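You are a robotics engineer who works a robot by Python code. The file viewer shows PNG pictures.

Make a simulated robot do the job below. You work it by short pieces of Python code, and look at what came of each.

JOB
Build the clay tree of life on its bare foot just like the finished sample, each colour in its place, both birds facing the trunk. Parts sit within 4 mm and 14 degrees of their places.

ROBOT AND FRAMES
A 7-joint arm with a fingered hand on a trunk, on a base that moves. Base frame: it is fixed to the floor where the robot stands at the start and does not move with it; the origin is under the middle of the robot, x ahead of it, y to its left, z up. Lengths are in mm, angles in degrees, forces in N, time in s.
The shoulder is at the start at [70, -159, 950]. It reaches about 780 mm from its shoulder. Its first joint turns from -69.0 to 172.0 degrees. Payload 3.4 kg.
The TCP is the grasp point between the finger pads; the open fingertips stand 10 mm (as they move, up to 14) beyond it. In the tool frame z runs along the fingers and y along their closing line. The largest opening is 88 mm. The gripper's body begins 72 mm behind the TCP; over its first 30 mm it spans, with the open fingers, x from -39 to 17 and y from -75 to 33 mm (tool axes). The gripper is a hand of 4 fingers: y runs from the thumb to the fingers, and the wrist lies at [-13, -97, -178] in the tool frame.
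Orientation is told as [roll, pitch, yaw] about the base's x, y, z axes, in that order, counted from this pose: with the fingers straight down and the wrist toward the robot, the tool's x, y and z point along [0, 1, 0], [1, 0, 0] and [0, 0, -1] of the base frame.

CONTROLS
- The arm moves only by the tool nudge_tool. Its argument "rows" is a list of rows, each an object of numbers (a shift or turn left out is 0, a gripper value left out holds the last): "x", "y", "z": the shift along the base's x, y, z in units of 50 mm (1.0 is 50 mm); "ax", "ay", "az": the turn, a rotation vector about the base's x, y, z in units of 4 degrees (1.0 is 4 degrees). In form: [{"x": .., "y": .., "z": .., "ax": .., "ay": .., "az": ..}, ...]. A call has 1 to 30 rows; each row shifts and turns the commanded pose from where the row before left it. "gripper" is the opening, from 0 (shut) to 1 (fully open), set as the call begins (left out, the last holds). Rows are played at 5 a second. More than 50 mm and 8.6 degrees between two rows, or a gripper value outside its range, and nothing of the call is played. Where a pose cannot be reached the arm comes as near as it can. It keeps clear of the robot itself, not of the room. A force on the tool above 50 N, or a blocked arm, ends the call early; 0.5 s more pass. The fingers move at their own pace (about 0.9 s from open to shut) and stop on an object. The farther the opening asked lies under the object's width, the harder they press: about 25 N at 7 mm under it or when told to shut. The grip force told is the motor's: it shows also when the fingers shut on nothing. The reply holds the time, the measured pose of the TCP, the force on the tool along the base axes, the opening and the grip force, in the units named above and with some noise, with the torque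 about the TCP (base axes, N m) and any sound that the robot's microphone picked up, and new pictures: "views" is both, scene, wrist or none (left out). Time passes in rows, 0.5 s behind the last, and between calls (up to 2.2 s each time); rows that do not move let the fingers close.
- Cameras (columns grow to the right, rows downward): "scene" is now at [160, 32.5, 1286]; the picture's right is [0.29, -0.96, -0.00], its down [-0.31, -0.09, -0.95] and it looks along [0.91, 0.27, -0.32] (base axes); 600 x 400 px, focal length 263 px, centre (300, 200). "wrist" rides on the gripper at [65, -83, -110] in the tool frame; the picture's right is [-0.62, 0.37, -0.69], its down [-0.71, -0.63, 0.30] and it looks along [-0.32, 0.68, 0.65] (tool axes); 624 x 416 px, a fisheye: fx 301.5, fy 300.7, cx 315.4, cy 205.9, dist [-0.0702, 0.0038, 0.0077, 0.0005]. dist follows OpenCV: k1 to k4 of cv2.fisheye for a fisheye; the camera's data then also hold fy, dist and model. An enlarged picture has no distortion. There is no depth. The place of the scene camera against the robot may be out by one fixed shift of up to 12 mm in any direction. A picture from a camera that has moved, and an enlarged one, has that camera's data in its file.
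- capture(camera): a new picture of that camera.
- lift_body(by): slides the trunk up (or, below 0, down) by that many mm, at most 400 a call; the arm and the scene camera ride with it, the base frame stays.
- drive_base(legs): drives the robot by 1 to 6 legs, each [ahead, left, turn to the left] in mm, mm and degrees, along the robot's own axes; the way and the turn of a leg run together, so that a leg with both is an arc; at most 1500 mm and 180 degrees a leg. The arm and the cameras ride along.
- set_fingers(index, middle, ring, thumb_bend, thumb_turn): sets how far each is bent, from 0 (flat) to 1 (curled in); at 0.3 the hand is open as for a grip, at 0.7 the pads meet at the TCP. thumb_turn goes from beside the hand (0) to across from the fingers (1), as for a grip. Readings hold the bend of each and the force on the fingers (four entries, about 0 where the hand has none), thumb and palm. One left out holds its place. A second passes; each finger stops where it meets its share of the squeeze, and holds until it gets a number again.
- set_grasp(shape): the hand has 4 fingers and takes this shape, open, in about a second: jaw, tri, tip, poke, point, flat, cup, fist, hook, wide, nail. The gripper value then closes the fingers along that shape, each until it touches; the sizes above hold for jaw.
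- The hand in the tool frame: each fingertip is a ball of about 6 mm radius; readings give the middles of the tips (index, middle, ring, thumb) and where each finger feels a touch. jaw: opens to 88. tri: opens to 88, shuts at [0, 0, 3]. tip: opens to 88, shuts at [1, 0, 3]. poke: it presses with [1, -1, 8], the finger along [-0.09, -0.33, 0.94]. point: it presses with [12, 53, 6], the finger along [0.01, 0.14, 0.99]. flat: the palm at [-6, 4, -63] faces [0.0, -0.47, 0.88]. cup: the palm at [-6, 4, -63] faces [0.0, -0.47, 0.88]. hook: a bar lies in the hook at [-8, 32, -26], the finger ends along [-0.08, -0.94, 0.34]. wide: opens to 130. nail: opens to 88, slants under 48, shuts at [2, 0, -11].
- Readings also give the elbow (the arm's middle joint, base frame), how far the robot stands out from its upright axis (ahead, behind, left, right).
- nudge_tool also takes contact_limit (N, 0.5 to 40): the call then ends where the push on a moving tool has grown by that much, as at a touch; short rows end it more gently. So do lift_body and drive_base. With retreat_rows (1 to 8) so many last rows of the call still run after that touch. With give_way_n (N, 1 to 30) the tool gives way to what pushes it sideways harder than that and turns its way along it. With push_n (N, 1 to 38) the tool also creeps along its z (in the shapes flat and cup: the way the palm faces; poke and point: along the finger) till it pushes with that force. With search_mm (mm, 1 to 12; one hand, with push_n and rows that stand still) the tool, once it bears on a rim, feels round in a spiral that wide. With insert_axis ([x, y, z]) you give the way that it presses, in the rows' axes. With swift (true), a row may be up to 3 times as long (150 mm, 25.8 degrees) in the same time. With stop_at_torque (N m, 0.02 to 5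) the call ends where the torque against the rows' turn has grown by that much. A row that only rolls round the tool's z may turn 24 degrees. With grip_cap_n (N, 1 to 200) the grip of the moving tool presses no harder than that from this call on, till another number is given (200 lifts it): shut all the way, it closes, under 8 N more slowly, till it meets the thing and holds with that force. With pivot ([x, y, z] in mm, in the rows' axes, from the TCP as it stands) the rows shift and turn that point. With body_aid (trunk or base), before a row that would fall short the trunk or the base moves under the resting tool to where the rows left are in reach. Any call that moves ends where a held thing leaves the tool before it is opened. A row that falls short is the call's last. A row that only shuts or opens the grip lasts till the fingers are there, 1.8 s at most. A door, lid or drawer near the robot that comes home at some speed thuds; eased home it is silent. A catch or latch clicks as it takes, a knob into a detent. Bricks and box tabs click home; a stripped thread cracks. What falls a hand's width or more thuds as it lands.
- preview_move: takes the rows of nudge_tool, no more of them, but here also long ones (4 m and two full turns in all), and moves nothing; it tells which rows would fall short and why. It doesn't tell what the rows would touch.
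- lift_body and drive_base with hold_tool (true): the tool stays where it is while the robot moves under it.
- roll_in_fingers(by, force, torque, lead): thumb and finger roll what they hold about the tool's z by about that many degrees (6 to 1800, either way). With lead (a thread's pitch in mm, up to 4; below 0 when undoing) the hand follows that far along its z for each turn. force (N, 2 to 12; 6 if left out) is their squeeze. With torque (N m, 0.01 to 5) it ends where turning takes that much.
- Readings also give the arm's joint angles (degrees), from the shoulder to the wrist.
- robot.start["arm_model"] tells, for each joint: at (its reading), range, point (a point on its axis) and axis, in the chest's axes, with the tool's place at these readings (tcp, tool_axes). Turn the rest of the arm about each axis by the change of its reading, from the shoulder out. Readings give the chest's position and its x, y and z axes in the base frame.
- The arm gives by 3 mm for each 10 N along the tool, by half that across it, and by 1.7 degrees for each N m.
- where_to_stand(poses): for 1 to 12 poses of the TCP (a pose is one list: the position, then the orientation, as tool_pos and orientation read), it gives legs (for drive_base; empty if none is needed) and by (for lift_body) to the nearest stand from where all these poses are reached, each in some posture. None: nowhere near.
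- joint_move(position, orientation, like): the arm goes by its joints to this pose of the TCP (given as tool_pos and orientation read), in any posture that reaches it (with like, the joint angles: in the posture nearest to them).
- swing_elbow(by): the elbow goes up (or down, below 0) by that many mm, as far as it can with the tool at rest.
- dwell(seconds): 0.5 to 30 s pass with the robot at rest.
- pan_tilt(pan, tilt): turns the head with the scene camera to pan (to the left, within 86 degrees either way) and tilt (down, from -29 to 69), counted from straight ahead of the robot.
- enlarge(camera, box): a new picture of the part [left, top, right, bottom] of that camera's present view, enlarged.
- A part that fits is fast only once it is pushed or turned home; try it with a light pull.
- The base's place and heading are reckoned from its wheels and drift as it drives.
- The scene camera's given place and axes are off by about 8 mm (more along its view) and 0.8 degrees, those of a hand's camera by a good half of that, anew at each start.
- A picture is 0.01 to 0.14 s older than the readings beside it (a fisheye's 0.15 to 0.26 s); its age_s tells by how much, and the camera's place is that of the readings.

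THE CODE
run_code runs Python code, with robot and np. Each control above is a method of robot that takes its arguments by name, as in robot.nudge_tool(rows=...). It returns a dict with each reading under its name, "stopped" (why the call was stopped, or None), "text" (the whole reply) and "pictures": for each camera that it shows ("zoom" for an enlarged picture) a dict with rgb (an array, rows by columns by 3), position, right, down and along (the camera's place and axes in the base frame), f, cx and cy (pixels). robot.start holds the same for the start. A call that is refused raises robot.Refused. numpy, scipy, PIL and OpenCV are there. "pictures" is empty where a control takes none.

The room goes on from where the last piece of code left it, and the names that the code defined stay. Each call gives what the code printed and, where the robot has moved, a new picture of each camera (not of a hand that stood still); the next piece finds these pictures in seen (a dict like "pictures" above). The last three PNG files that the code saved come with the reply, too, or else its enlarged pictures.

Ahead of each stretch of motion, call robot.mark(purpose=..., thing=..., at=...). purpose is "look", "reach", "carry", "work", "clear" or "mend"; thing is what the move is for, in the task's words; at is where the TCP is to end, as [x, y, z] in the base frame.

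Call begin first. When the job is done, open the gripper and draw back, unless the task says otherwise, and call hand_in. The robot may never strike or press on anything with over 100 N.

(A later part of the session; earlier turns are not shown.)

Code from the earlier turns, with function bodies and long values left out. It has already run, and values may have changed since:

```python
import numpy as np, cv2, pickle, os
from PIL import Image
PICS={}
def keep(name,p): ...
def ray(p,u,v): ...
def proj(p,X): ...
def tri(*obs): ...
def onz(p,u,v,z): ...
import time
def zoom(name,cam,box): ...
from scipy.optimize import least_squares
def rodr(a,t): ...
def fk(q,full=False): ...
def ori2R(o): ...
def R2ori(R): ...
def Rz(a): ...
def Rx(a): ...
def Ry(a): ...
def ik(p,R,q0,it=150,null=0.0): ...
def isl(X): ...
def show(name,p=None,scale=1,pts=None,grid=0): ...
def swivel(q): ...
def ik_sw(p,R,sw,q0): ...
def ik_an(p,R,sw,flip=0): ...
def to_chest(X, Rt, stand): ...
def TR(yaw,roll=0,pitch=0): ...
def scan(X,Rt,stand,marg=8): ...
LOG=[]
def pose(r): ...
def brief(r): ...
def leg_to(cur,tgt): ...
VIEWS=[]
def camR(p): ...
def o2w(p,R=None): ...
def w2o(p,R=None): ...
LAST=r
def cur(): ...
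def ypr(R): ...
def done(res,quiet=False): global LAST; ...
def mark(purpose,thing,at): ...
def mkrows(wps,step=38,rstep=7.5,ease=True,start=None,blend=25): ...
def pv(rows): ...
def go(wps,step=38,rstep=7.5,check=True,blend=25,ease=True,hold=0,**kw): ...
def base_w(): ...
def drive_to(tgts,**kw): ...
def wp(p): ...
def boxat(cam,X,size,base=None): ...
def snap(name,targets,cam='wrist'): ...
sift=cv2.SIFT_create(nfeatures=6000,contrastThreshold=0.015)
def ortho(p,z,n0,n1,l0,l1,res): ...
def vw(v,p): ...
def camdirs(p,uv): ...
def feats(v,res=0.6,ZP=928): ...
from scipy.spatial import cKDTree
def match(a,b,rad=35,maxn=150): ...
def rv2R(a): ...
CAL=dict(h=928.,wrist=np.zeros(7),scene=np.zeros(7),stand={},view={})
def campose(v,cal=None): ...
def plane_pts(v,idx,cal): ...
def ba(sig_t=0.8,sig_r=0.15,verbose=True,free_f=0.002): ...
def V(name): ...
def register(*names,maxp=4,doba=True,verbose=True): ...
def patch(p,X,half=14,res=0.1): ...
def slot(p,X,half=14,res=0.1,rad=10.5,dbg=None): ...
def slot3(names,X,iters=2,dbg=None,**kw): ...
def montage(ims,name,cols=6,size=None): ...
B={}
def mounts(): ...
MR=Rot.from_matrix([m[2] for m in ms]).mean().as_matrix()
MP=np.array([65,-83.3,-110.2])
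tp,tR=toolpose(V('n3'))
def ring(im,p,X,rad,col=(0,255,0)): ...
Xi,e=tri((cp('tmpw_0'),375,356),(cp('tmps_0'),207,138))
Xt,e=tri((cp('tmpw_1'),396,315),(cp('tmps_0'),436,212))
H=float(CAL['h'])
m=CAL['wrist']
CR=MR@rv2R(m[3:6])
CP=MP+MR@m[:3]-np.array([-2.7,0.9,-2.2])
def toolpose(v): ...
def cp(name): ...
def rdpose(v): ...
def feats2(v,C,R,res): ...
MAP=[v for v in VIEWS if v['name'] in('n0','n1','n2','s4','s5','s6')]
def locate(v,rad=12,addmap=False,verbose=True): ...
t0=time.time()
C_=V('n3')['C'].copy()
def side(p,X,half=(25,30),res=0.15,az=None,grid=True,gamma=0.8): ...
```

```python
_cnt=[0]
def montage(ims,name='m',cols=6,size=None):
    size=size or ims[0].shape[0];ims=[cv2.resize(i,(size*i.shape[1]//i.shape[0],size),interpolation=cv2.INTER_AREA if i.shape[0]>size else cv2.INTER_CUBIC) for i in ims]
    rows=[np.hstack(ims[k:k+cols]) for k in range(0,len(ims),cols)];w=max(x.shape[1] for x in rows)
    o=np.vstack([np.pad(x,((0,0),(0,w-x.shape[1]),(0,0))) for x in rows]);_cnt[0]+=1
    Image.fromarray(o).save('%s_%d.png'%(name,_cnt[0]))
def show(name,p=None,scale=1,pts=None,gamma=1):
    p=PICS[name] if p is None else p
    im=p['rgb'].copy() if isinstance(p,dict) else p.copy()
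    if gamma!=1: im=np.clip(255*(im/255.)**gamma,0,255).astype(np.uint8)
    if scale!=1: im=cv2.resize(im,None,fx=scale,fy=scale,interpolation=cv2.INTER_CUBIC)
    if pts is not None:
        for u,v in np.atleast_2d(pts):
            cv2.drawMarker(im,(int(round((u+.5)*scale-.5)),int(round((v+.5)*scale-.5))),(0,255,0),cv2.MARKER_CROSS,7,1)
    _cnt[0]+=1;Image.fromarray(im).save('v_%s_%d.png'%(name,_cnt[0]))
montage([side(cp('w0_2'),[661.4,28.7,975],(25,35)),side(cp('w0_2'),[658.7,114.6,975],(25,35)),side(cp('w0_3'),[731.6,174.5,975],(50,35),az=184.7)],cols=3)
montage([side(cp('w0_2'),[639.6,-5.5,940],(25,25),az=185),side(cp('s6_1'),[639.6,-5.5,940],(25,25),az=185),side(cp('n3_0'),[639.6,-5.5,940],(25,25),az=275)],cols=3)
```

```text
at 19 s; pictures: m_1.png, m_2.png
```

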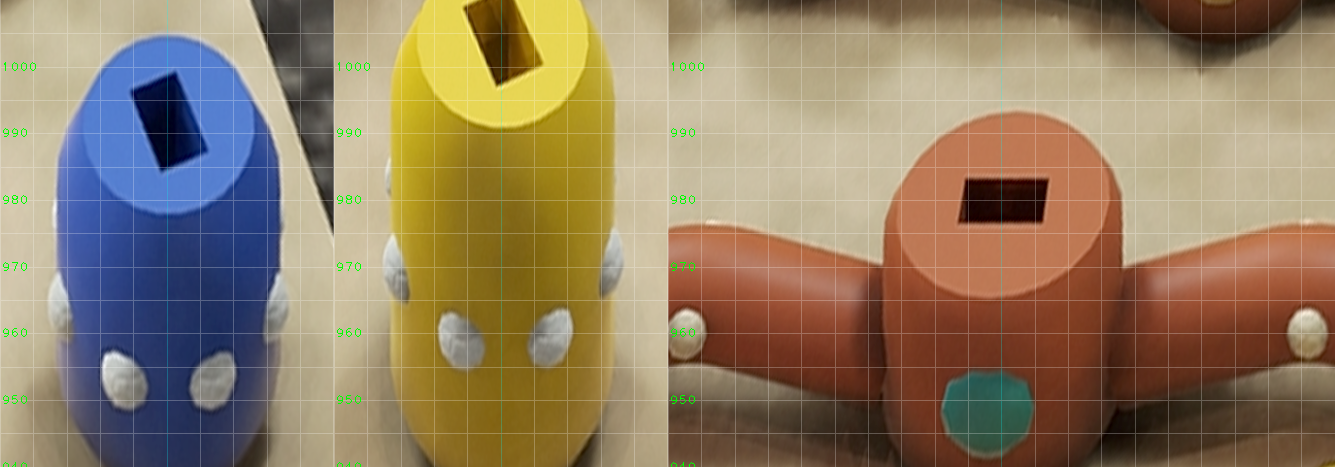

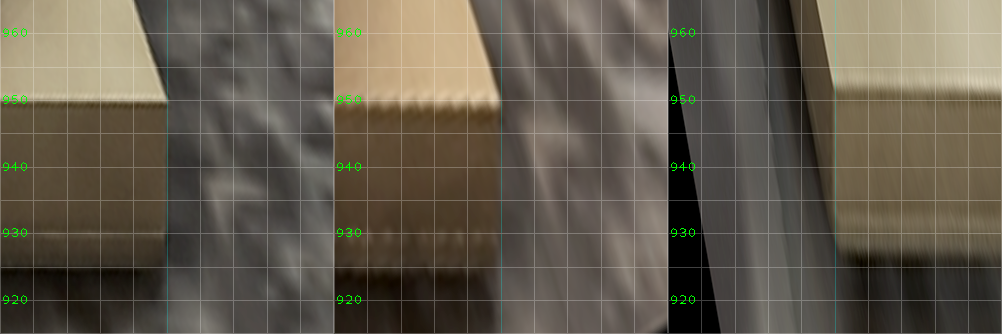

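```python
v=V('n3');b=dict(v['base']);zz=v['pics'][0]
for zz in v['pics'][:3]:
    U,Vv=np.meshgrid(np.arange(624)+.5,np.arange(624)+.5)
    d=np.stack([(U-zz['cx'])/zz['f'],(Vv-zz['cy'])/zz['f'],np.ones_like(U)],-1).reshape(-1,3)@camR(zz).T*100+zz['position']
    uv=proj(b,d);im=cv2.remap(b['rgb'],uv[:,0].reshape(624,624).astype(np.float32),uv[:,1].reshape(624,624).astype(np.float32),cv2.INTER_CUBIC)
    g1=cv2.GaussianBlur(cv2.cvtColor(im,cv2.COLOR_RGB2GRAY).astype(np.float32),(0,0),2);g2=cv2.GaussianBlur(cv2.cvtColor(zz['rgb'],cv2.COLOR_RGB2GRAY).astype(np.float32),(0,0),3)
    _,Wm=cv2.findTransformECC(g2,g1,np.eye(2,3,dtype=np.float32),cv2.MOTION_TRANSLATION)
    J=np.c_[uv[312*624+313]-uv[312*624+312],uv[313*624+312]-uv[312*624+312]]
    print(Wm[:,2],J@Wm[:,2])
```

```text
[-2.01 -2.22] [-0.6  -0.67]
[-2.27 -2.87] [-0.58 -0.75]
[-1.72 -2.58] [-0.68 -0.81]
at 19 s; pictures: none, as the robot has not moved
```

```python
PO=0.5
import inspect
_side=side
def side(p,X,*a,**k):
    q=dict(p);q['cx']=p['cx']-.5;q['cy']=p['cy']-.5;return _side(q,X,*a,**k)
TRUE=None
NV=[10]
def counter_boxes(base):
    return []
def look(extra=[],name=None,addmap=False,verbose=True,tiles=([20,60,200,240],[60,230,240,410],[190,0,370,180],[230,250,390,410])):
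    """hand-camera pictures where the hand stands, located against the counter; sets TRUE"""
    global TRUE
    NV[0]+=1;name=name or 'v%d'%NV[0]
    v=snap(name,list(extra)+[list(t) for t in tiles]);locate(v,addmap=addmap,verbose=False)
    p,R=toolpose(v);TRUE=(p,R,LAST['time_s'],cur())
    if verbose: print(name,'n',v['n'],'tool',p.round(2),ypr(R).round(2),'true-read',(p-cur()[0]).round(1))
    return name
def gov(wps,**kw):
    """like go, but from the pose seen by the camera (plus the commanded steps since)"""
    global EST
    rows=mkrows(wps,kw.pop('step',38),kw.pop('rstep',7.5),ease=kw.pop('ease',True),start=EST,blend=kw.pop('blend',25))+[{}]*kw.pop('hold',0)
    assert len(rows)<=30,len(rows)
    if kw.pop('check',True):
        t=pv(rows)
        if 'every row is in reach' not in t: print('PREVIEW',t);raise RuntimeError('preview')
    kw.setdefault('views','none');before=cur()
    res=done(robot.nudge_tool(rows=rows,**kw))
    Rl=[w[1] for w in wps if w[1] is not None]
    if res['stopped'] or any('reach' in k for k in res) or any(k in kw for k in('push_n','give_way_n')):
        a=cur();EST=(EST[0]+a[0]-before[0],a[1]@before[1].T@EST[1])
    else: EST=(np.array(wps[-1][0],float),Rl[-1] if Rl else EST[1])
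    return res
_look=look
def look(*a,**k):
    global EST
    n=_look(*a,**k);EST=(TRUE[0].copy(),TRUE[1].copy());return n
look()
X=B['bbead']
gov([([X[0],X[1],1022],TR(80)),([X[0],X[1],983],None)],step=30,blend=12)
n=look([(X,130)]);show(n+'_0')
```

```text
v11 n 2733 tool [ 679.99   26.87 1077.87] [80.24 -0.23 -0.06] true-read [1.2 0.  4.3]
t20.1 W [658.4  30.2 979.4] yaw/roll/pitch [80.3 -0.2 -0.2] F [-0.4 -0.1 -0.5] op 54.8 gf 0.1 q [116, 94, 52, 134, -82, -49, -28] sw 88 cz 1209.6  {"joints allow a turn about the tool's z of": [20.0, -180.0]}
v12 n 772 tool [661.07  29.62 985.85] [80.24 -0.15 -0.12] true-read [ 2.7 -0.5  6.5]
at 20 s; pictures: scene, wrist, v_v12_0_3.png
```

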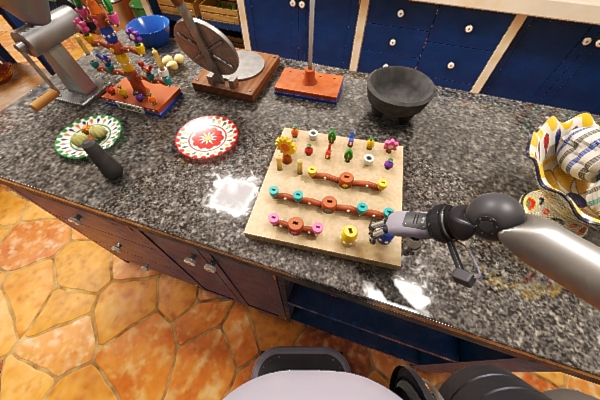

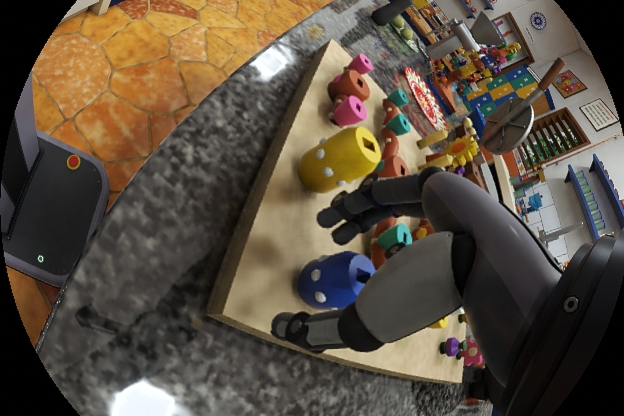

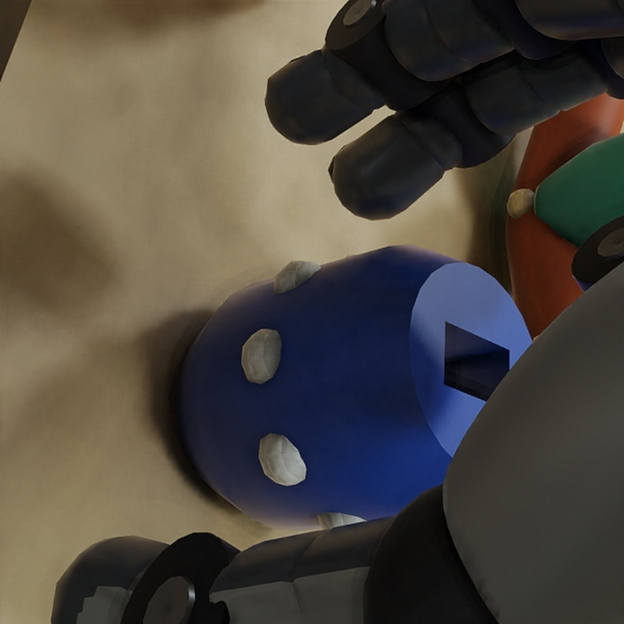

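```python
n=look([(X,130)]);print(PICS[n]['age_s'],PICS[n]['position'],PICS['v12']['position'])
```

```text
v13 n 770 tool [661.08  29.62 985.85] [80.24 -0.15 -0.12] true-read [ 2.7 -0.5  6.5]
0.209 [ 561.9  145.9 1089.4] [ 561.9  145.9 1089.4]
at 20 s; pictures: 113_zoom.png, 114_zoom.png, 115_zoom.png
```

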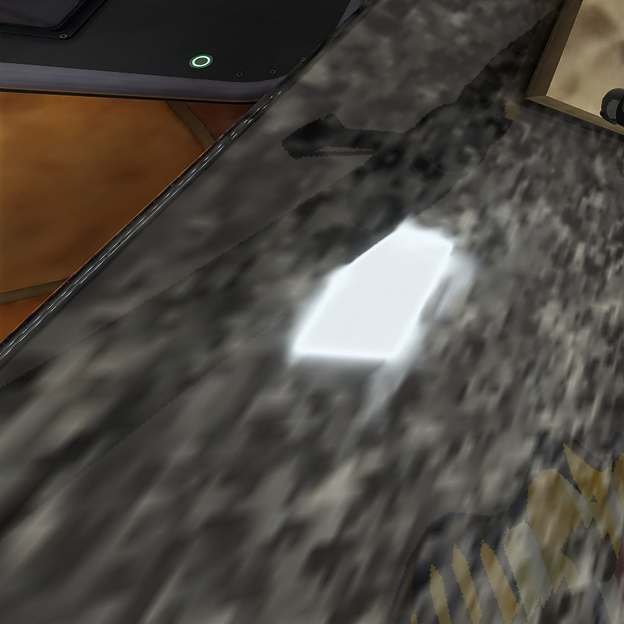

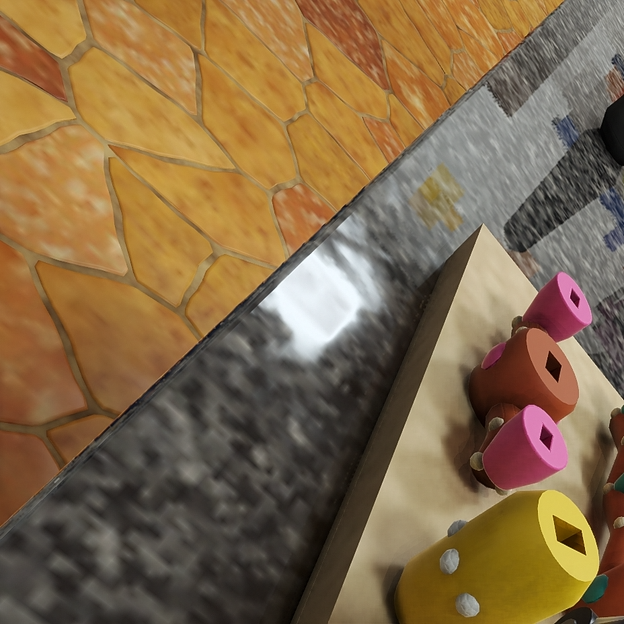

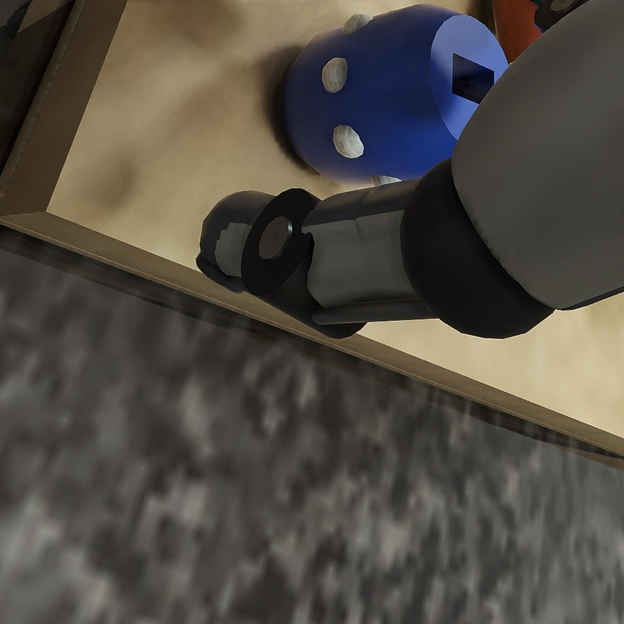

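```python
def grip(g,cap=None,n=1,**kw):
    if cap is not None: kw['grip_cap_n']=cap
    res=done(robot.nudge_tool(rows=[{}]*n,gripper=g,views='none',**kw))
    print('   tips',res['fingertips'],'ff',res['finger forces'],'tq',res['torque']);return res
grip(0,cap=12)
n=look([(X,130)]);show(n+'_0')
```

```text
t22.8 W [658.2  29.9 979.6] yaw/roll/pitch [80.3 -0.2 -0.2] F [0.1 0.8 0.1] op 0.0 gf 12.3 q [117, 94, 52, 135, -82, -49, -28] sw 88 cz 1209.6  {'mean force': [-0.23, 0.22, -0.01], "joints allow a turn about the tool's z of": [20.0, -180.0]}
   tips [[7.4, 2.2, 2.3], [-7.2, 2.7, 3.4], [-21.4, -5.8, -46.6], [-0.1, -4.7, 1.3]] ff [0.0, 0.1, 0.1, 0.0, 0.1, 0.0] tq [0.0, 0.01, 0.03]
v14 n 846 tool [661.06  29.53 984.46] [80.25 -0.19 -0.12] true-read [ 2.9 -0.4  4.9]
at 23 s; pictures: scene, wrist, v_v14_0_4.png
```

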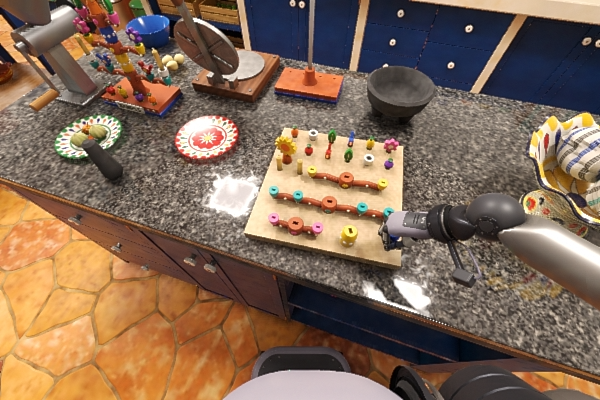

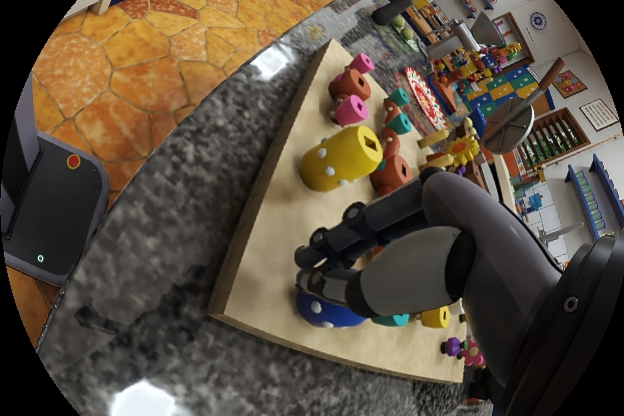

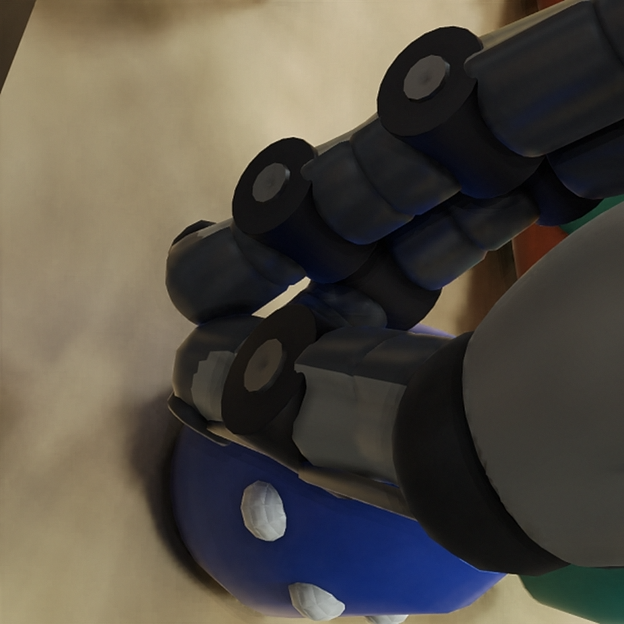

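```python
def circ(im,p,X,rad,col=(0,255,0),R=np.eye(3)):
    t=np.linspace(0,2*np.pi,48)[:,None];uv=proj(p,np.array(X)+rad*(np.cos(t)*R[:,0]+np.sin(t)*R[:,1]))-.5
    cv2.polylines(im,[np.round(uv*16).astype(np.int32)],True,col,1,cv2.LINE_AA,4)
def gam(p,g=0.65): return np.clip(255*(p['rgb']/255.)**g,0,255).astype(np.uint8).copy()
ims=[]
for n_ in['v12','v14']:
    p=cp(n_+'_0');im=gam(p);tp,tR=toolpose(V(n_))
    circ(im,p,B['bbead'],13);circ(im,p,B['bbead']-[0,0,42],13)
    for f in V(n_)['read']['fingertips']: ring(im,p,tp+tR@np.array(f),5.5,(255,0,0))
    ims.append(im)
montage(ims,cols=2)
print(X,B['bbead'])
s=snap('s7',[([690,30,975],66),([800,-80,928],110),([750,430,928],110)],cam='scene');locate(s);show('s7_0',gamma=0.7)
```

```text
[661.36  28.73 991.84] [661.36  28.73 991.84]
s7 n 2676 rms 0.09 corr [-0.2   0.2   0.03 -0.03 -0.03  0.01] sd 0.04 0.004
at 23 s; pictures: m_5.png, v_s7_0_6.png
```

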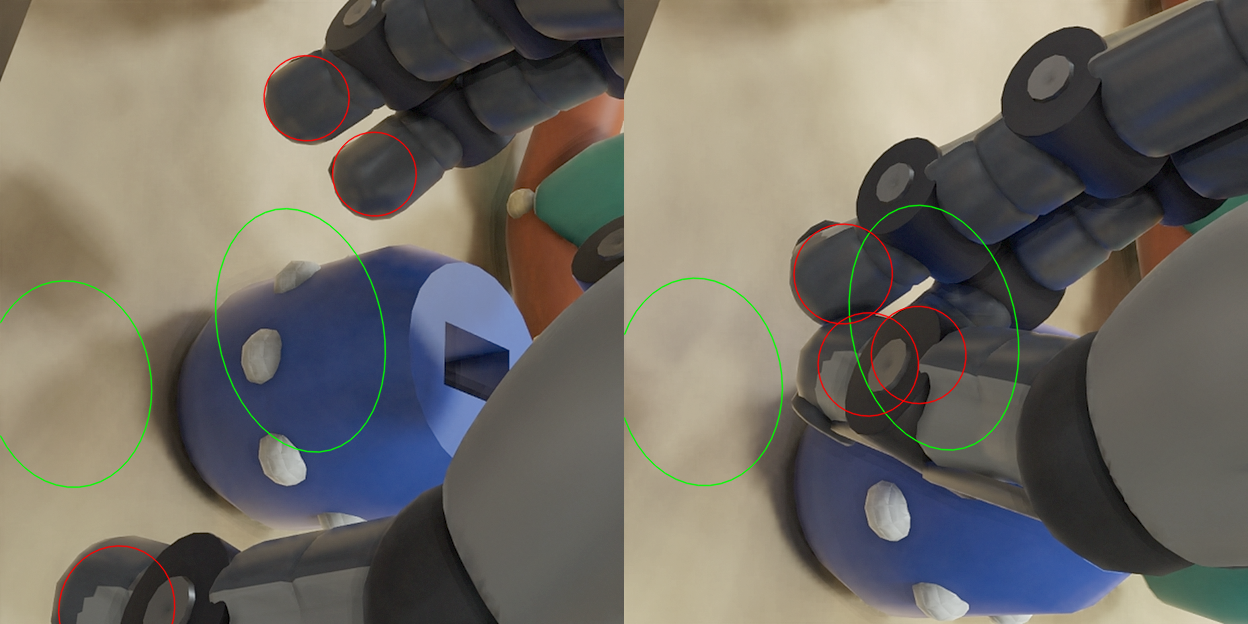

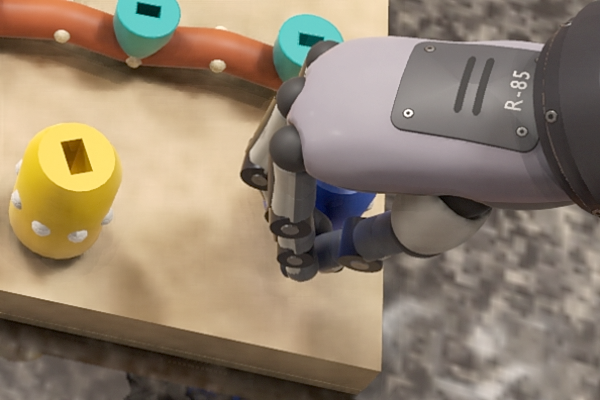

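```python
ims=[]
for n_ in['v11','v12']:
    p=cp(n_);im=gam(p)
    for k in B: circ(im,p,B[k],13)
    circ(im,p,[639.6,-5.5,949.7],1.5)
    ims.append(cv2.resize(im[20:400,180:480],None,fx=2,fy=2,interpolation=cv2.INTER_CUBIC))
montage(ims,cols=2)
for row in mkrows([([X[0],X[1],1022],TR(80)),([X[0],X[1],983],None)],30,7.5,start=toolpose(V('v11')),blend=12): print({k:round(x,2) for k,x in row.items()})
print(LOG[-2]['text'])
```

```text
{'x': -0.09, 'y': -0.02, 'z': -0.29, 'ax': -0.01, 'ay': 0.01, 'az': -0.02}
{'x': -0.17, 'y': -0.04, 'z': -0.52, 'ax': -0.01, 'ay': 0.02, 'az': -0.03}
{'x': -0.1, 'y': -0.02, 'z': -0.53, 'ax': -0.01, 'ay': 0.01, 'az': -0.02}
{'x': -0.0, 'y': -0.0, 'z': -0.4, 'ax': 0.0, 'ay': 0.0, 'az': 0.0}
{'x': -0.0, 'y': -0.0, 'z': -0.16, 'ax': 0.0, 'ay': 0.0, 'az': 0.0}
time_s: 20.1
tool_pos: [614.2, 239.0, 979.4]
orientation: [-0.2, -0.2, 98.9]
wrist_force: [-0.4, -0.2, -0.5]
torque: [-0.01, 0.01, -0.03]
opening: 54.8
grip_force: 0.1
shape: tri
bend: [0.45, 0.45, 0.95, 0.45, 0.99]
finger forces: [0.0, 0.0, 0.0, 0.0, 0.1, 0.0]
fingertips: [[6.7, 33.6, 4.4], [-7.3, 32.9, 3.6], [-21.7, -5.7, -46.0], [0.1, -33.7, 2.9]]
joint angles: [116.9, 94.8, 52.1, 134.9, -82.8, -49.8, -28.5]
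elbow: [552.0, -130.7, 1193.5]
joints allow a turn about the tool's z of: [20.0, -180.0]
trunk travel left (down, up): [-833.0, 7.0]
robot x, y, heading: [229.0, 178.9, 35.7]
stands out: [393.0, 252.0, 265.0, 508.0]
chest position: [230.4, 178.3, 1209.6]
chest axes: [[0.8092, 0.5876, 0.0], [-0.5876, 0.8092, 0.0016], [0.0009, -0.0013, 1.0]]
head pan, tilt: [0.0, 56.0]
at 23 s; pictures: m_7.png
```

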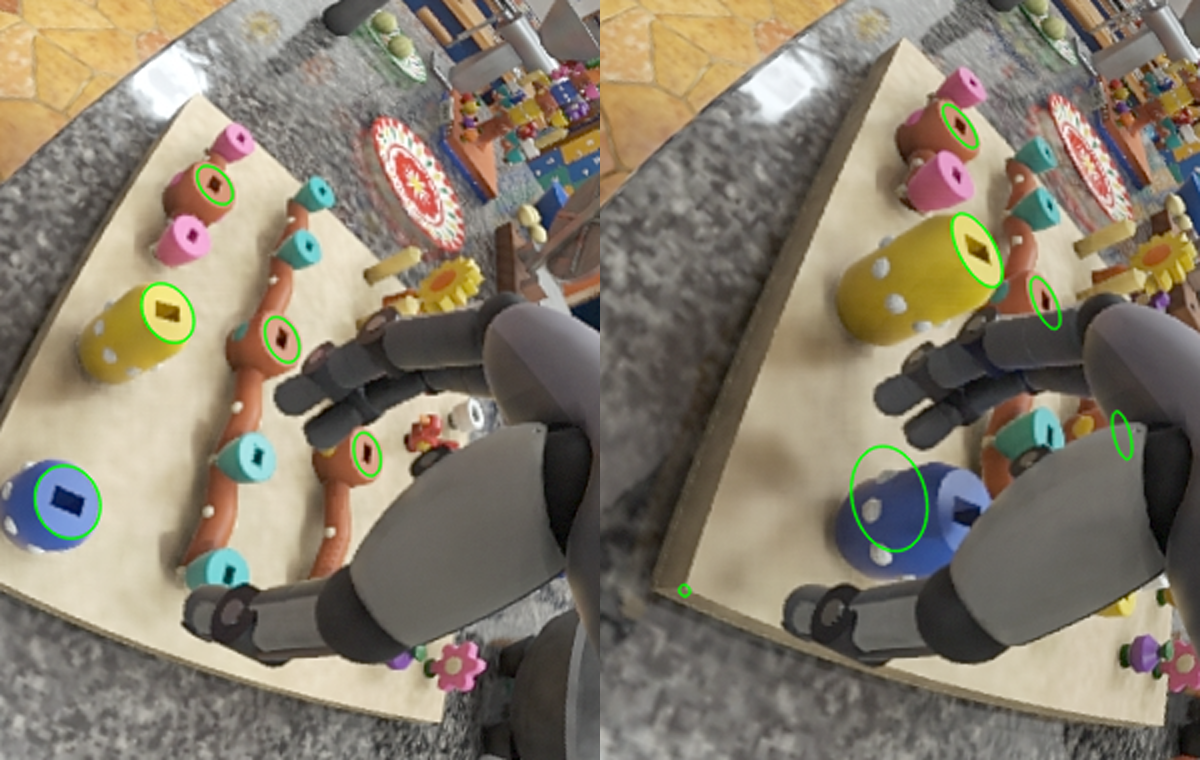

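```python
mark('mend','blue bead',[688,20,983])
grip(0.66)
n=look([([688,20,980],130)])
p=cp(n+'_0');im=gam(p);montage([im,patch(p,np.array([688,20,991.8]),25,0.1)[0],patch(p,np.array([688,20,949.7]),25,0.1)[0]],cols=3,size=500)
```

```text
t24.0 W [658.2  29.9 979.6] yaw/roll/pitch [80.3 -0.2 -0.2] F [-0.3  0.7  0.3] op 57.7 gf 0.0 q [117, 94, 52, 135, -82, -49, -28] sw 88 cz 1209.6  {'mean force': [0.2, 0.09, -0.33], "joints allow a turn about the tool's z of": [20.0, -180.0]}
   tips [[6.8, 34.4, 2.4], [-7.9, 35.2, 2.7], [-21.4, -5.8, -46.6], [0.5, -36.2, 3.6]] ff [0.0, 0.0, 0.0, 0.1, 0.0, 0.0] tq [0.0, 0.0, -0.01]
v15 n 843 tool [661.07  29.53 984.45] [80.25 -0.18 -0.12] true-read [ 2.9 -0.4  4.9]
at 24 s; pictures: scene, wrist, m_8.png
```

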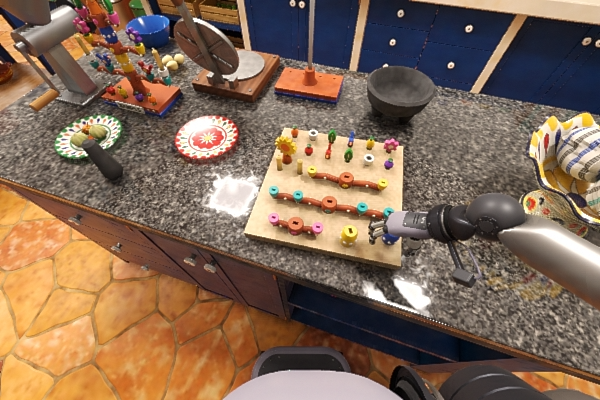

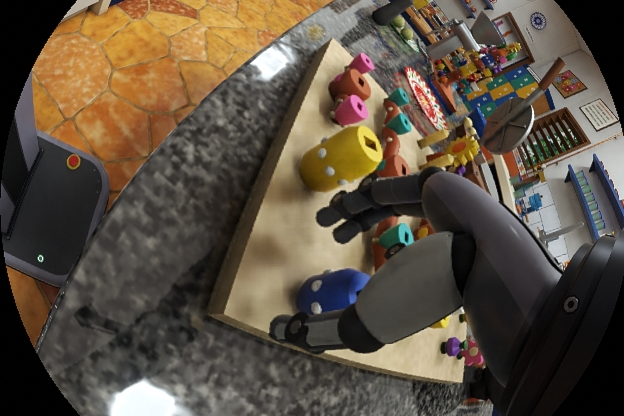

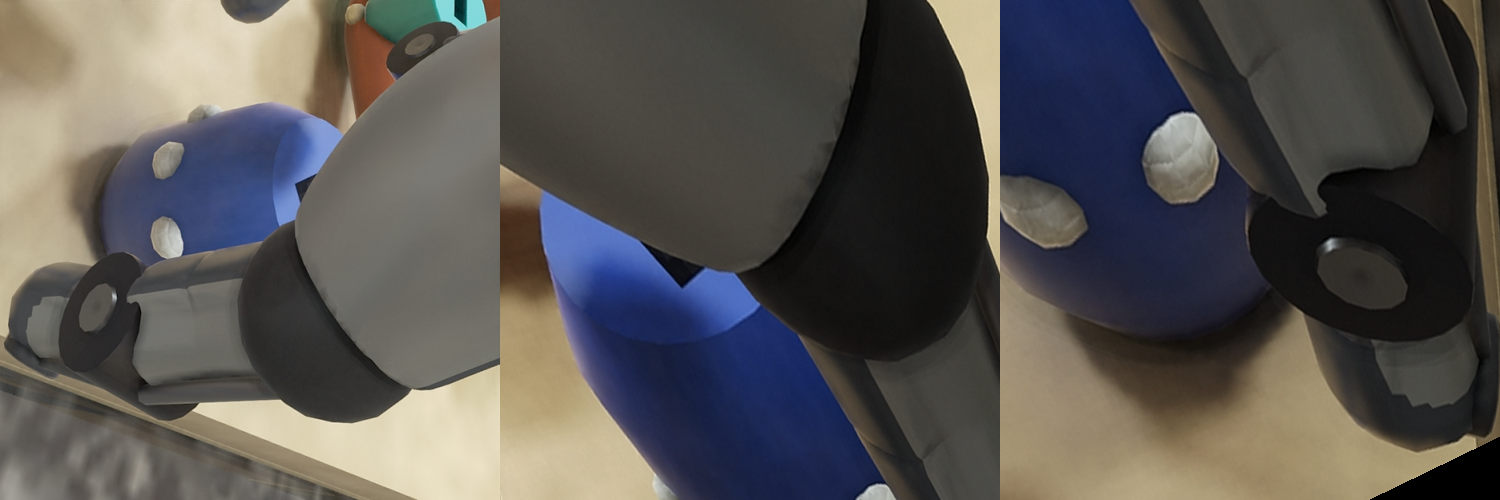

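```python
B['bbead']=np.array([691.7,27.8,991.8]);X=B['bbead']
gov([([X[0],X[1],983],None)],step=16,hold=1)
n=look([(X-[0,0,15],130)])
p=cp(n+'_0');im=gam(p);circ(im,p,X,13);circ(im,p,X-[0,0,42],13);show(n,p=im)
```

```text
t25.1 W [690.8  27.  978.4] yaw/roll/pitch [80.3 -0.1 -0.2] F [-0.1  0.  -0.4] op 58.2 gf 0.1 q [117, 89, 51, 127, -77, -48, -33] sw 85 cz 1209.6  {"joints allow a turn about the tool's z of": [50.0, -170.0]}
v16 n 795 tool [690.94  27.09 983.44] [80.25 -0.15 -0.13] true-read [0.2 0.1 5. ]
at 25 s; pictures: scene, wrist, v_v16_9.png
```

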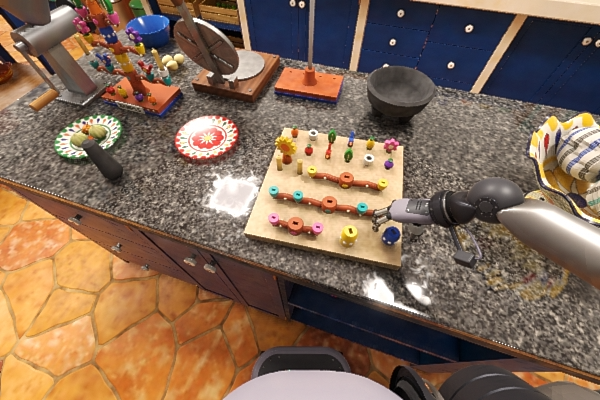

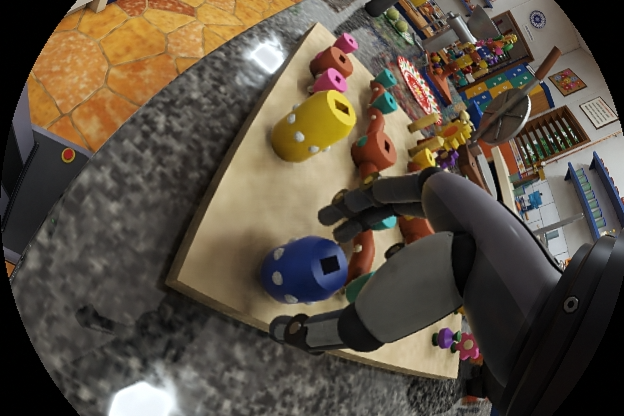

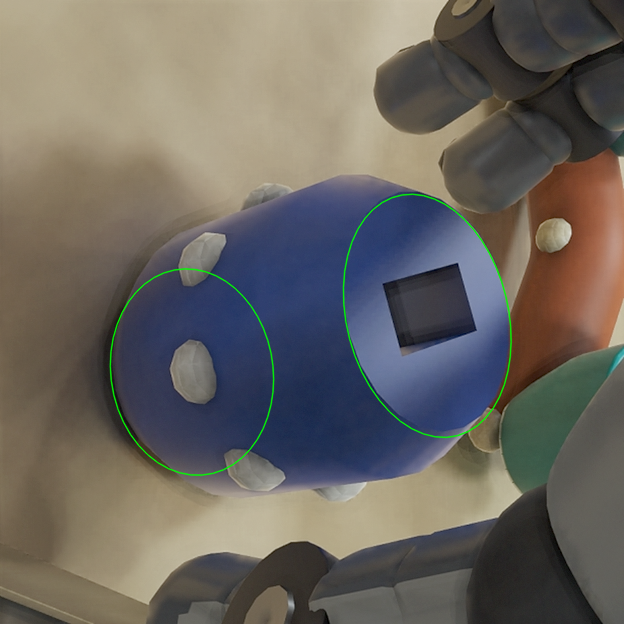

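```python
print(slot(cp(n+'_0'),X))
mark('reach','blue bead',[691.7,27.8,983])
grip(0,cap=12)
n=look([(X-[0,0,15],130)])
p=cp(n+'_0');im=gam(p);circ(im,p,X,13);circ(im,p,X-[0,0,42],13);show(n,p=im)
print(slot(p,X))
```

```text
(array([691.37,  28.27, 991.8 ]), np.float64(40.118705576261036), array([12.57,  7.61]))
t26.9 W [690.7  26.8 978.2] yaw/roll/pitch [80.3 -0.2 -0.2] F [-0.9 -1.   0.4] op 26.6 gf 8.9 q [117, 89, 51, 127, -77, -48, -33] sw 85 cz 1209.6  {'mean force': [-0.06, -0.02, 0.04], 'touch': [[7.1, 14.1, 3.1], [-6.8, 13.3, 3.5], None, [0.9, -18.7, 2.0]], "joints allow a turn about the tool's z of": [50.0, -170.0]}
   tips [[6.6, 17.1, 3.2], [-8.6, 16.7, 1.8], [-22.0, -5.8, -49.1], [-0.3, -21.9, 1.8]] ff [4.8, 3.6, 0.0, 0.1, 8.5, 0.0] tq [0.01, 0.02, -0.01]
v17 n 913 tool [692.5   26.59 983.2 ] [80.25 -0.2  -0.11] true-read [ 1.8 -0.3  5. ]
(array([691.1 ,  25.25, 991.8 ]), np.float64(40.47412445610696), array([12.5 ,  7.42]))
at 27 s; pictures: scene, wrist, v_v17_10.png
```

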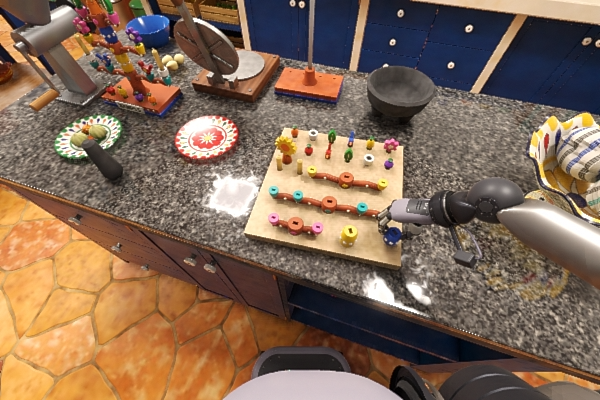

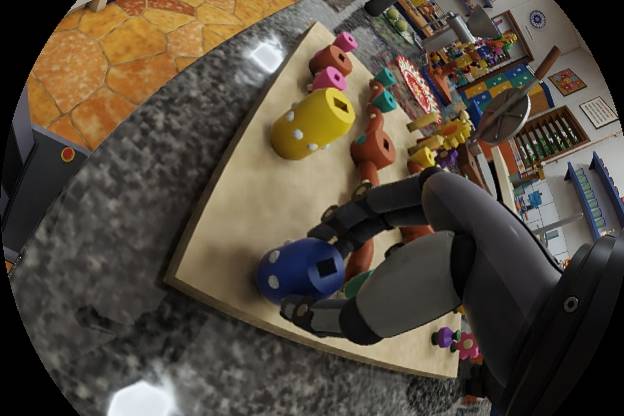

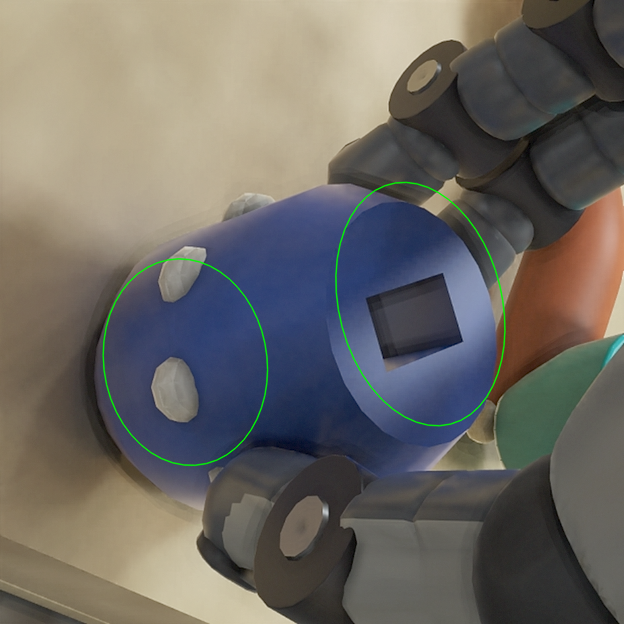

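```python
p0=EST[0]
mark('carry','blue bead (set down within reach of the far side)',[885,-36,958])
gov([(p0+[0,0,50],None),([760,-20,1040],TR(85)),([885,-36,1000],TR(90)),([885,-36,964],None)],step=34,blend=20,hold=2)
n=look([([885,-36,950],130)]);show(n+'_0',gamma=.7)
```

```text
t29.9 W [884.8 -35.3 959.4] yaw/roll/pitch [89.8  0.4  0. ] F [ 0.5 -0.3 -0.7] op 24.7 gf 12.2 q [99, 56, 58, 61, -34, -64, -86] sw 67 cz 1207.4  {'mean force': [0.13, 0.17, -0.45], 'touch': [[7.6, 13.7, 3.2], [-4.8, 12.8, 3.1], None, [0.9, -17.6, 3.6]], "joints allow a turn about the tool's z of": [50.0, -40.0]}
v18 n 1079 tool [884.91 -33.9  963.97] [89.77  0.31  0.08] true-read [0.1 1.4 4.6]
at 30 s; pictures: scene, wrist, v_v18_0_11.png
```

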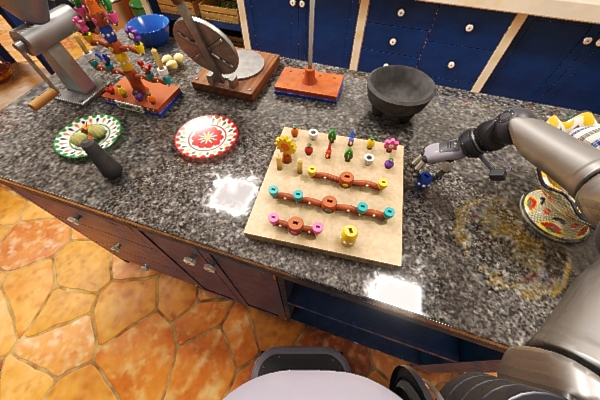

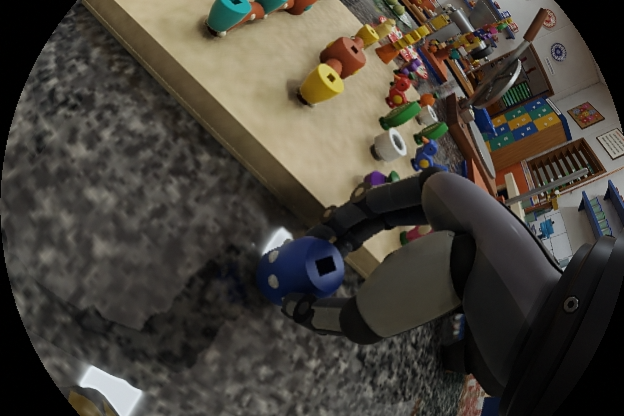

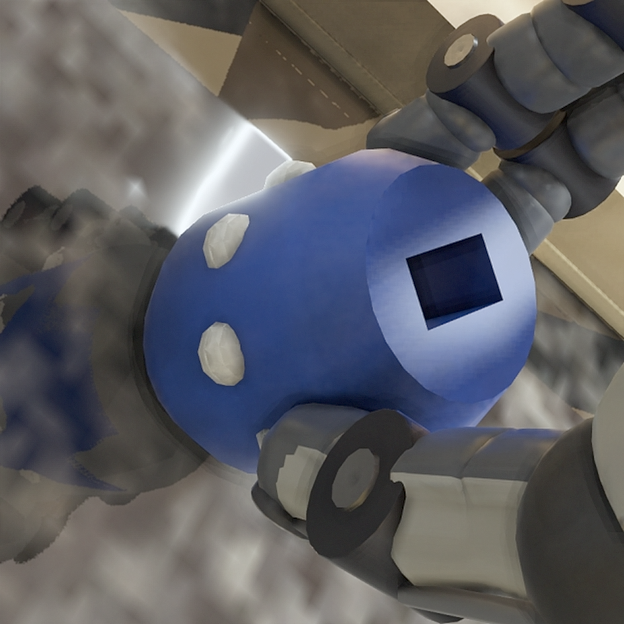

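```python
p0=EST[0]
gov([([p0[0],p0[1],957.3],None)],step=5,contact_limit=3)
mark('clear','blue bead',[885,-36,1030])
grip(0.58)
X=B['ybead'];p0=EST[0]
mark('reach','yellow bead',[X[0],X[1],992])
gov([(p0+[0,0,65],None),([760,30,1060],None),([X[0],X[1],1060],TR(95)),([X[0],X[1],1022],None)],gripper=0.64,hold=2)
n=look([(X-[0,0,15],130)]);print(slot(cp(n+'_0'),X))
```

```text
t30.9 W [885.1 -35.5 953.4] yaw/roll/pitch [89.7  0.3  0. ] F [ 0.7 -1.5 -1. ] op 24.7 gf 11.9 q [98, 56, 58, 61, -34, -64, -86] sw 67 cz 1207.4  {'touch': [[7.2, 13.4, 4.8], [-4.6, 13.1, 3.2], None, [1.3, -18.7, 3.1]], "joints allow a turn about the tool's z of": [50.0, -40.0]}
t32.3 W [884.9 -35.5 953.3] yaw/roll/pitch [89.7  0.3  0. ] F [-1.1 -0.8  0.3] op 51.8 gf 0.1 q [98, 56, 58, 61, -34, -64, -86] sw 67 cz 1207.4  {'mean force': [-0.07, -0.08, -0.51], "joints allow a turn about the tool's z of": [50.0, -40.0]}
   tips [[8.0, 32.2, 4.3], [-7.0, 31.1, 3.5], [-20.9, -5.9, -47.1], [-0.1, -33.3, 2.6]] ff [0.0, 0.0, 0.0, 0.1, 0.0, 0.0] tq [-0.02, 0.02, 0.0]
t35.8 W [ 657.   112.5 1017.2] yaw/roll/pitch [95.  -0.2 -0.3] F [ 0.5  0.7 -0.6] op 56.6 gf 0.1 q [119, 71, 54, 130, -69, -44, -30] sw 79 cz 1210.8  {'mean force': [0.02, 0.33, -0.15], "joints allow a turn about the tool's z of": [40.0, -170.0]}
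v19 n 1009 tool [ 658.24  112.56 1021.61] [94.99 -0.19 -0.26] true-read [1.2 0.1 4.4]
(array([ 657.16,  111.05, 1004.75]), np.float64(61.0389007555264), array([17.85, 10.61]))
at 36 s; pictures: scene, wrist, 170_zoom.png, 171_zoom.png, 172_zoom.png
```

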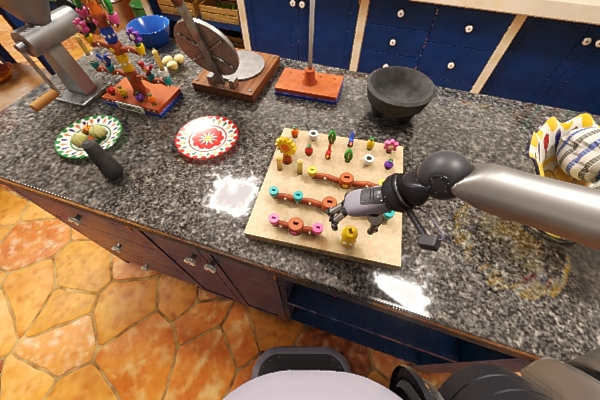

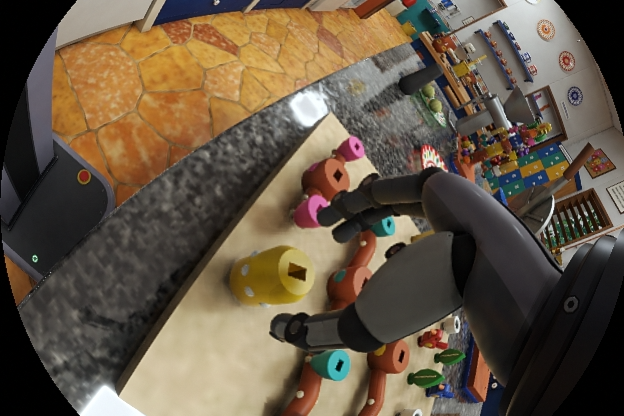

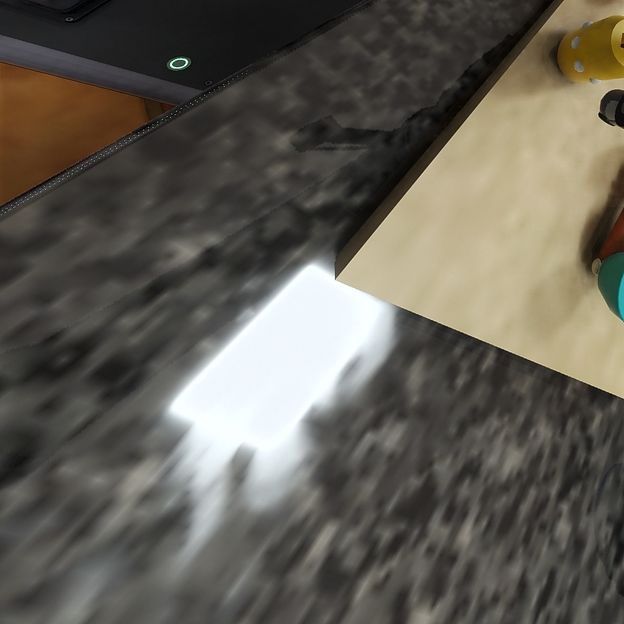

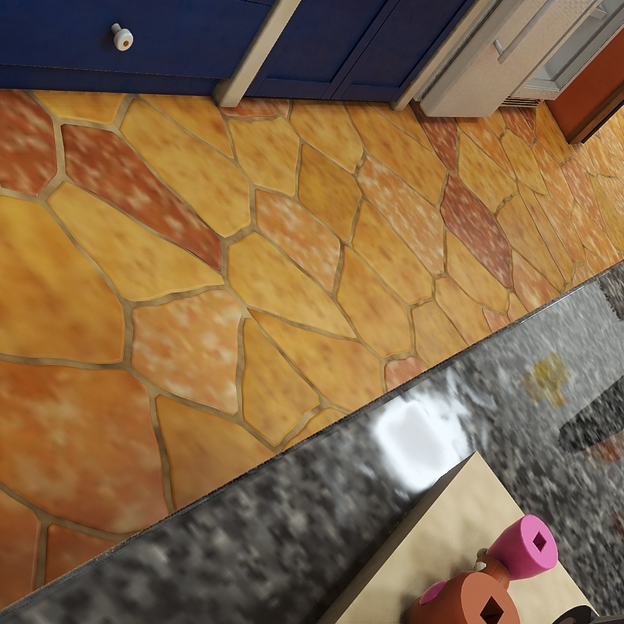

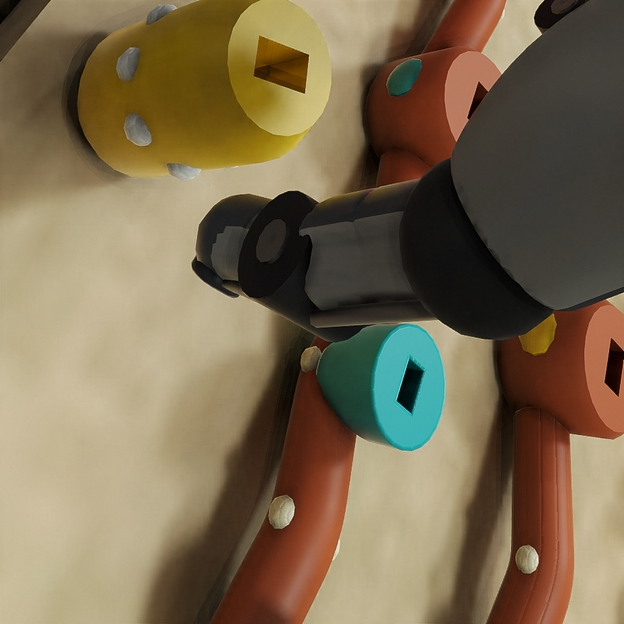

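```python
mark('reach','yellow bead',[X[0],X[1],992])
gov([([X[0],X[1]+1,992],None)],step=14,hold=2)
n=look([(X-[0,0,18],140)])
p=cp(n+'_0');im=gam(p);circ(im,p,X,13);circ(im,p,X-[0,0,55],13);montage([im],size=420)
```

```text
t36.9 W [656.9 116.2 986.6] yaw/roll/pitch [95.2 -0.2 -0.3] F [-0.5  0.1  0. ] op 56.6 gf 0.1 q [116, 69, 51, 129, -72, -39, -31] sw 76 cz 1210.8  {'mean force': [0.01, 0.25, -0.65], "joints allow a turn about the tool's z of": [40.0, -180.0]}
v20 n 658 tool [659.06 115.21 993.34] [95.04 -0.09 -0.19] true-read [ 2.1 -1.   6.7]
at 37 s; pictures: scene, wrist, m_12.png
```

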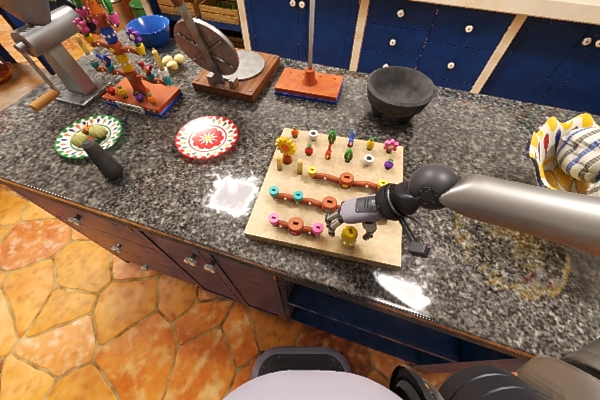

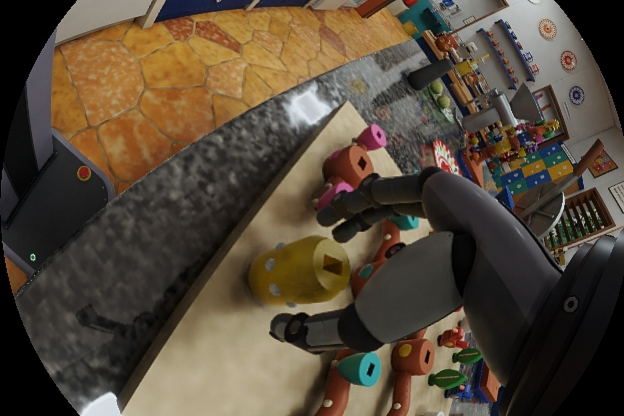

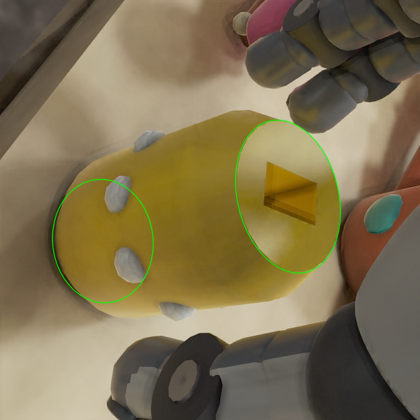

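```python
grip(0,cap=12)
assert 20<LAST['opening']<32
p0=EST[0];zput=p0[2]-25.2
mark('carry','yellow bead (set down within reach of the far side)',[885,-120,zput])
gov([(p0+[0,0,60],None),([760,-20,1055],TR(35)),([885,-120,1030],TR(-30)),([885,-120,zput+6],None)],blend=20,hold=2)
n=look([([885,-120,950],140)]);montage([gam(PICS[n+'_0'])],size=420)
```

```text
t38.8 W [657.2 116.1 986.5] yaw/roll/pitch [94.9 -0.2 -0.4] F [-0.  -0.7 -0.5] op 26.9 gf 12.1 q [116, 69, 51, 129, -72, -39, -31] sw 76 cz 1210.8  {'mean force': [-0.13, -0.29, 0.04], 'touch': [[6.9, 15.2, 2.7], [-6.5, 13.4, 2.9], None, [-0.3, -18.6, 2.4]], "joints allow a turn about the tool's z of": [40.0, -180.0]}
   tips [[7.4, 18.4, 2.3], [-7.7, 16.4, 3.4], [-20.8, -6.0, -48.8], [0.5, -22.4, 2.1]] ff [5.7, 3.8, 0.0, 0.0, 9.8, 0.0] tq [0.02, -0.03, 0.04]
t43.6 W [ 882.2 -120.2  968.6] yaw/roll/pitch [-29.9  -0.2   0.3] F [ 0.6  0.5 -0.4] op 25.0 gf 12.2 q [116, 70, 46, 100, -124, -64, 88] sw 72 cz 1208.4  {'mean force': [-0.06, 0.35, -0.86], 'touch': [[6.5, 13.6, 4.1], [-5.3, 13.2, 3.3], None, [0.8, -18.2, 2.4]], "joints allow a turn about the tool's z of": [120.0, -140.0]}
v21 n 3433 tool [ 884.42 -117.45  974.47] [-30.04  -0.22   0.33] true-read [2.3 2.7 5.9]
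at 44 s; pictures: scene, wrist, m_13.png
```

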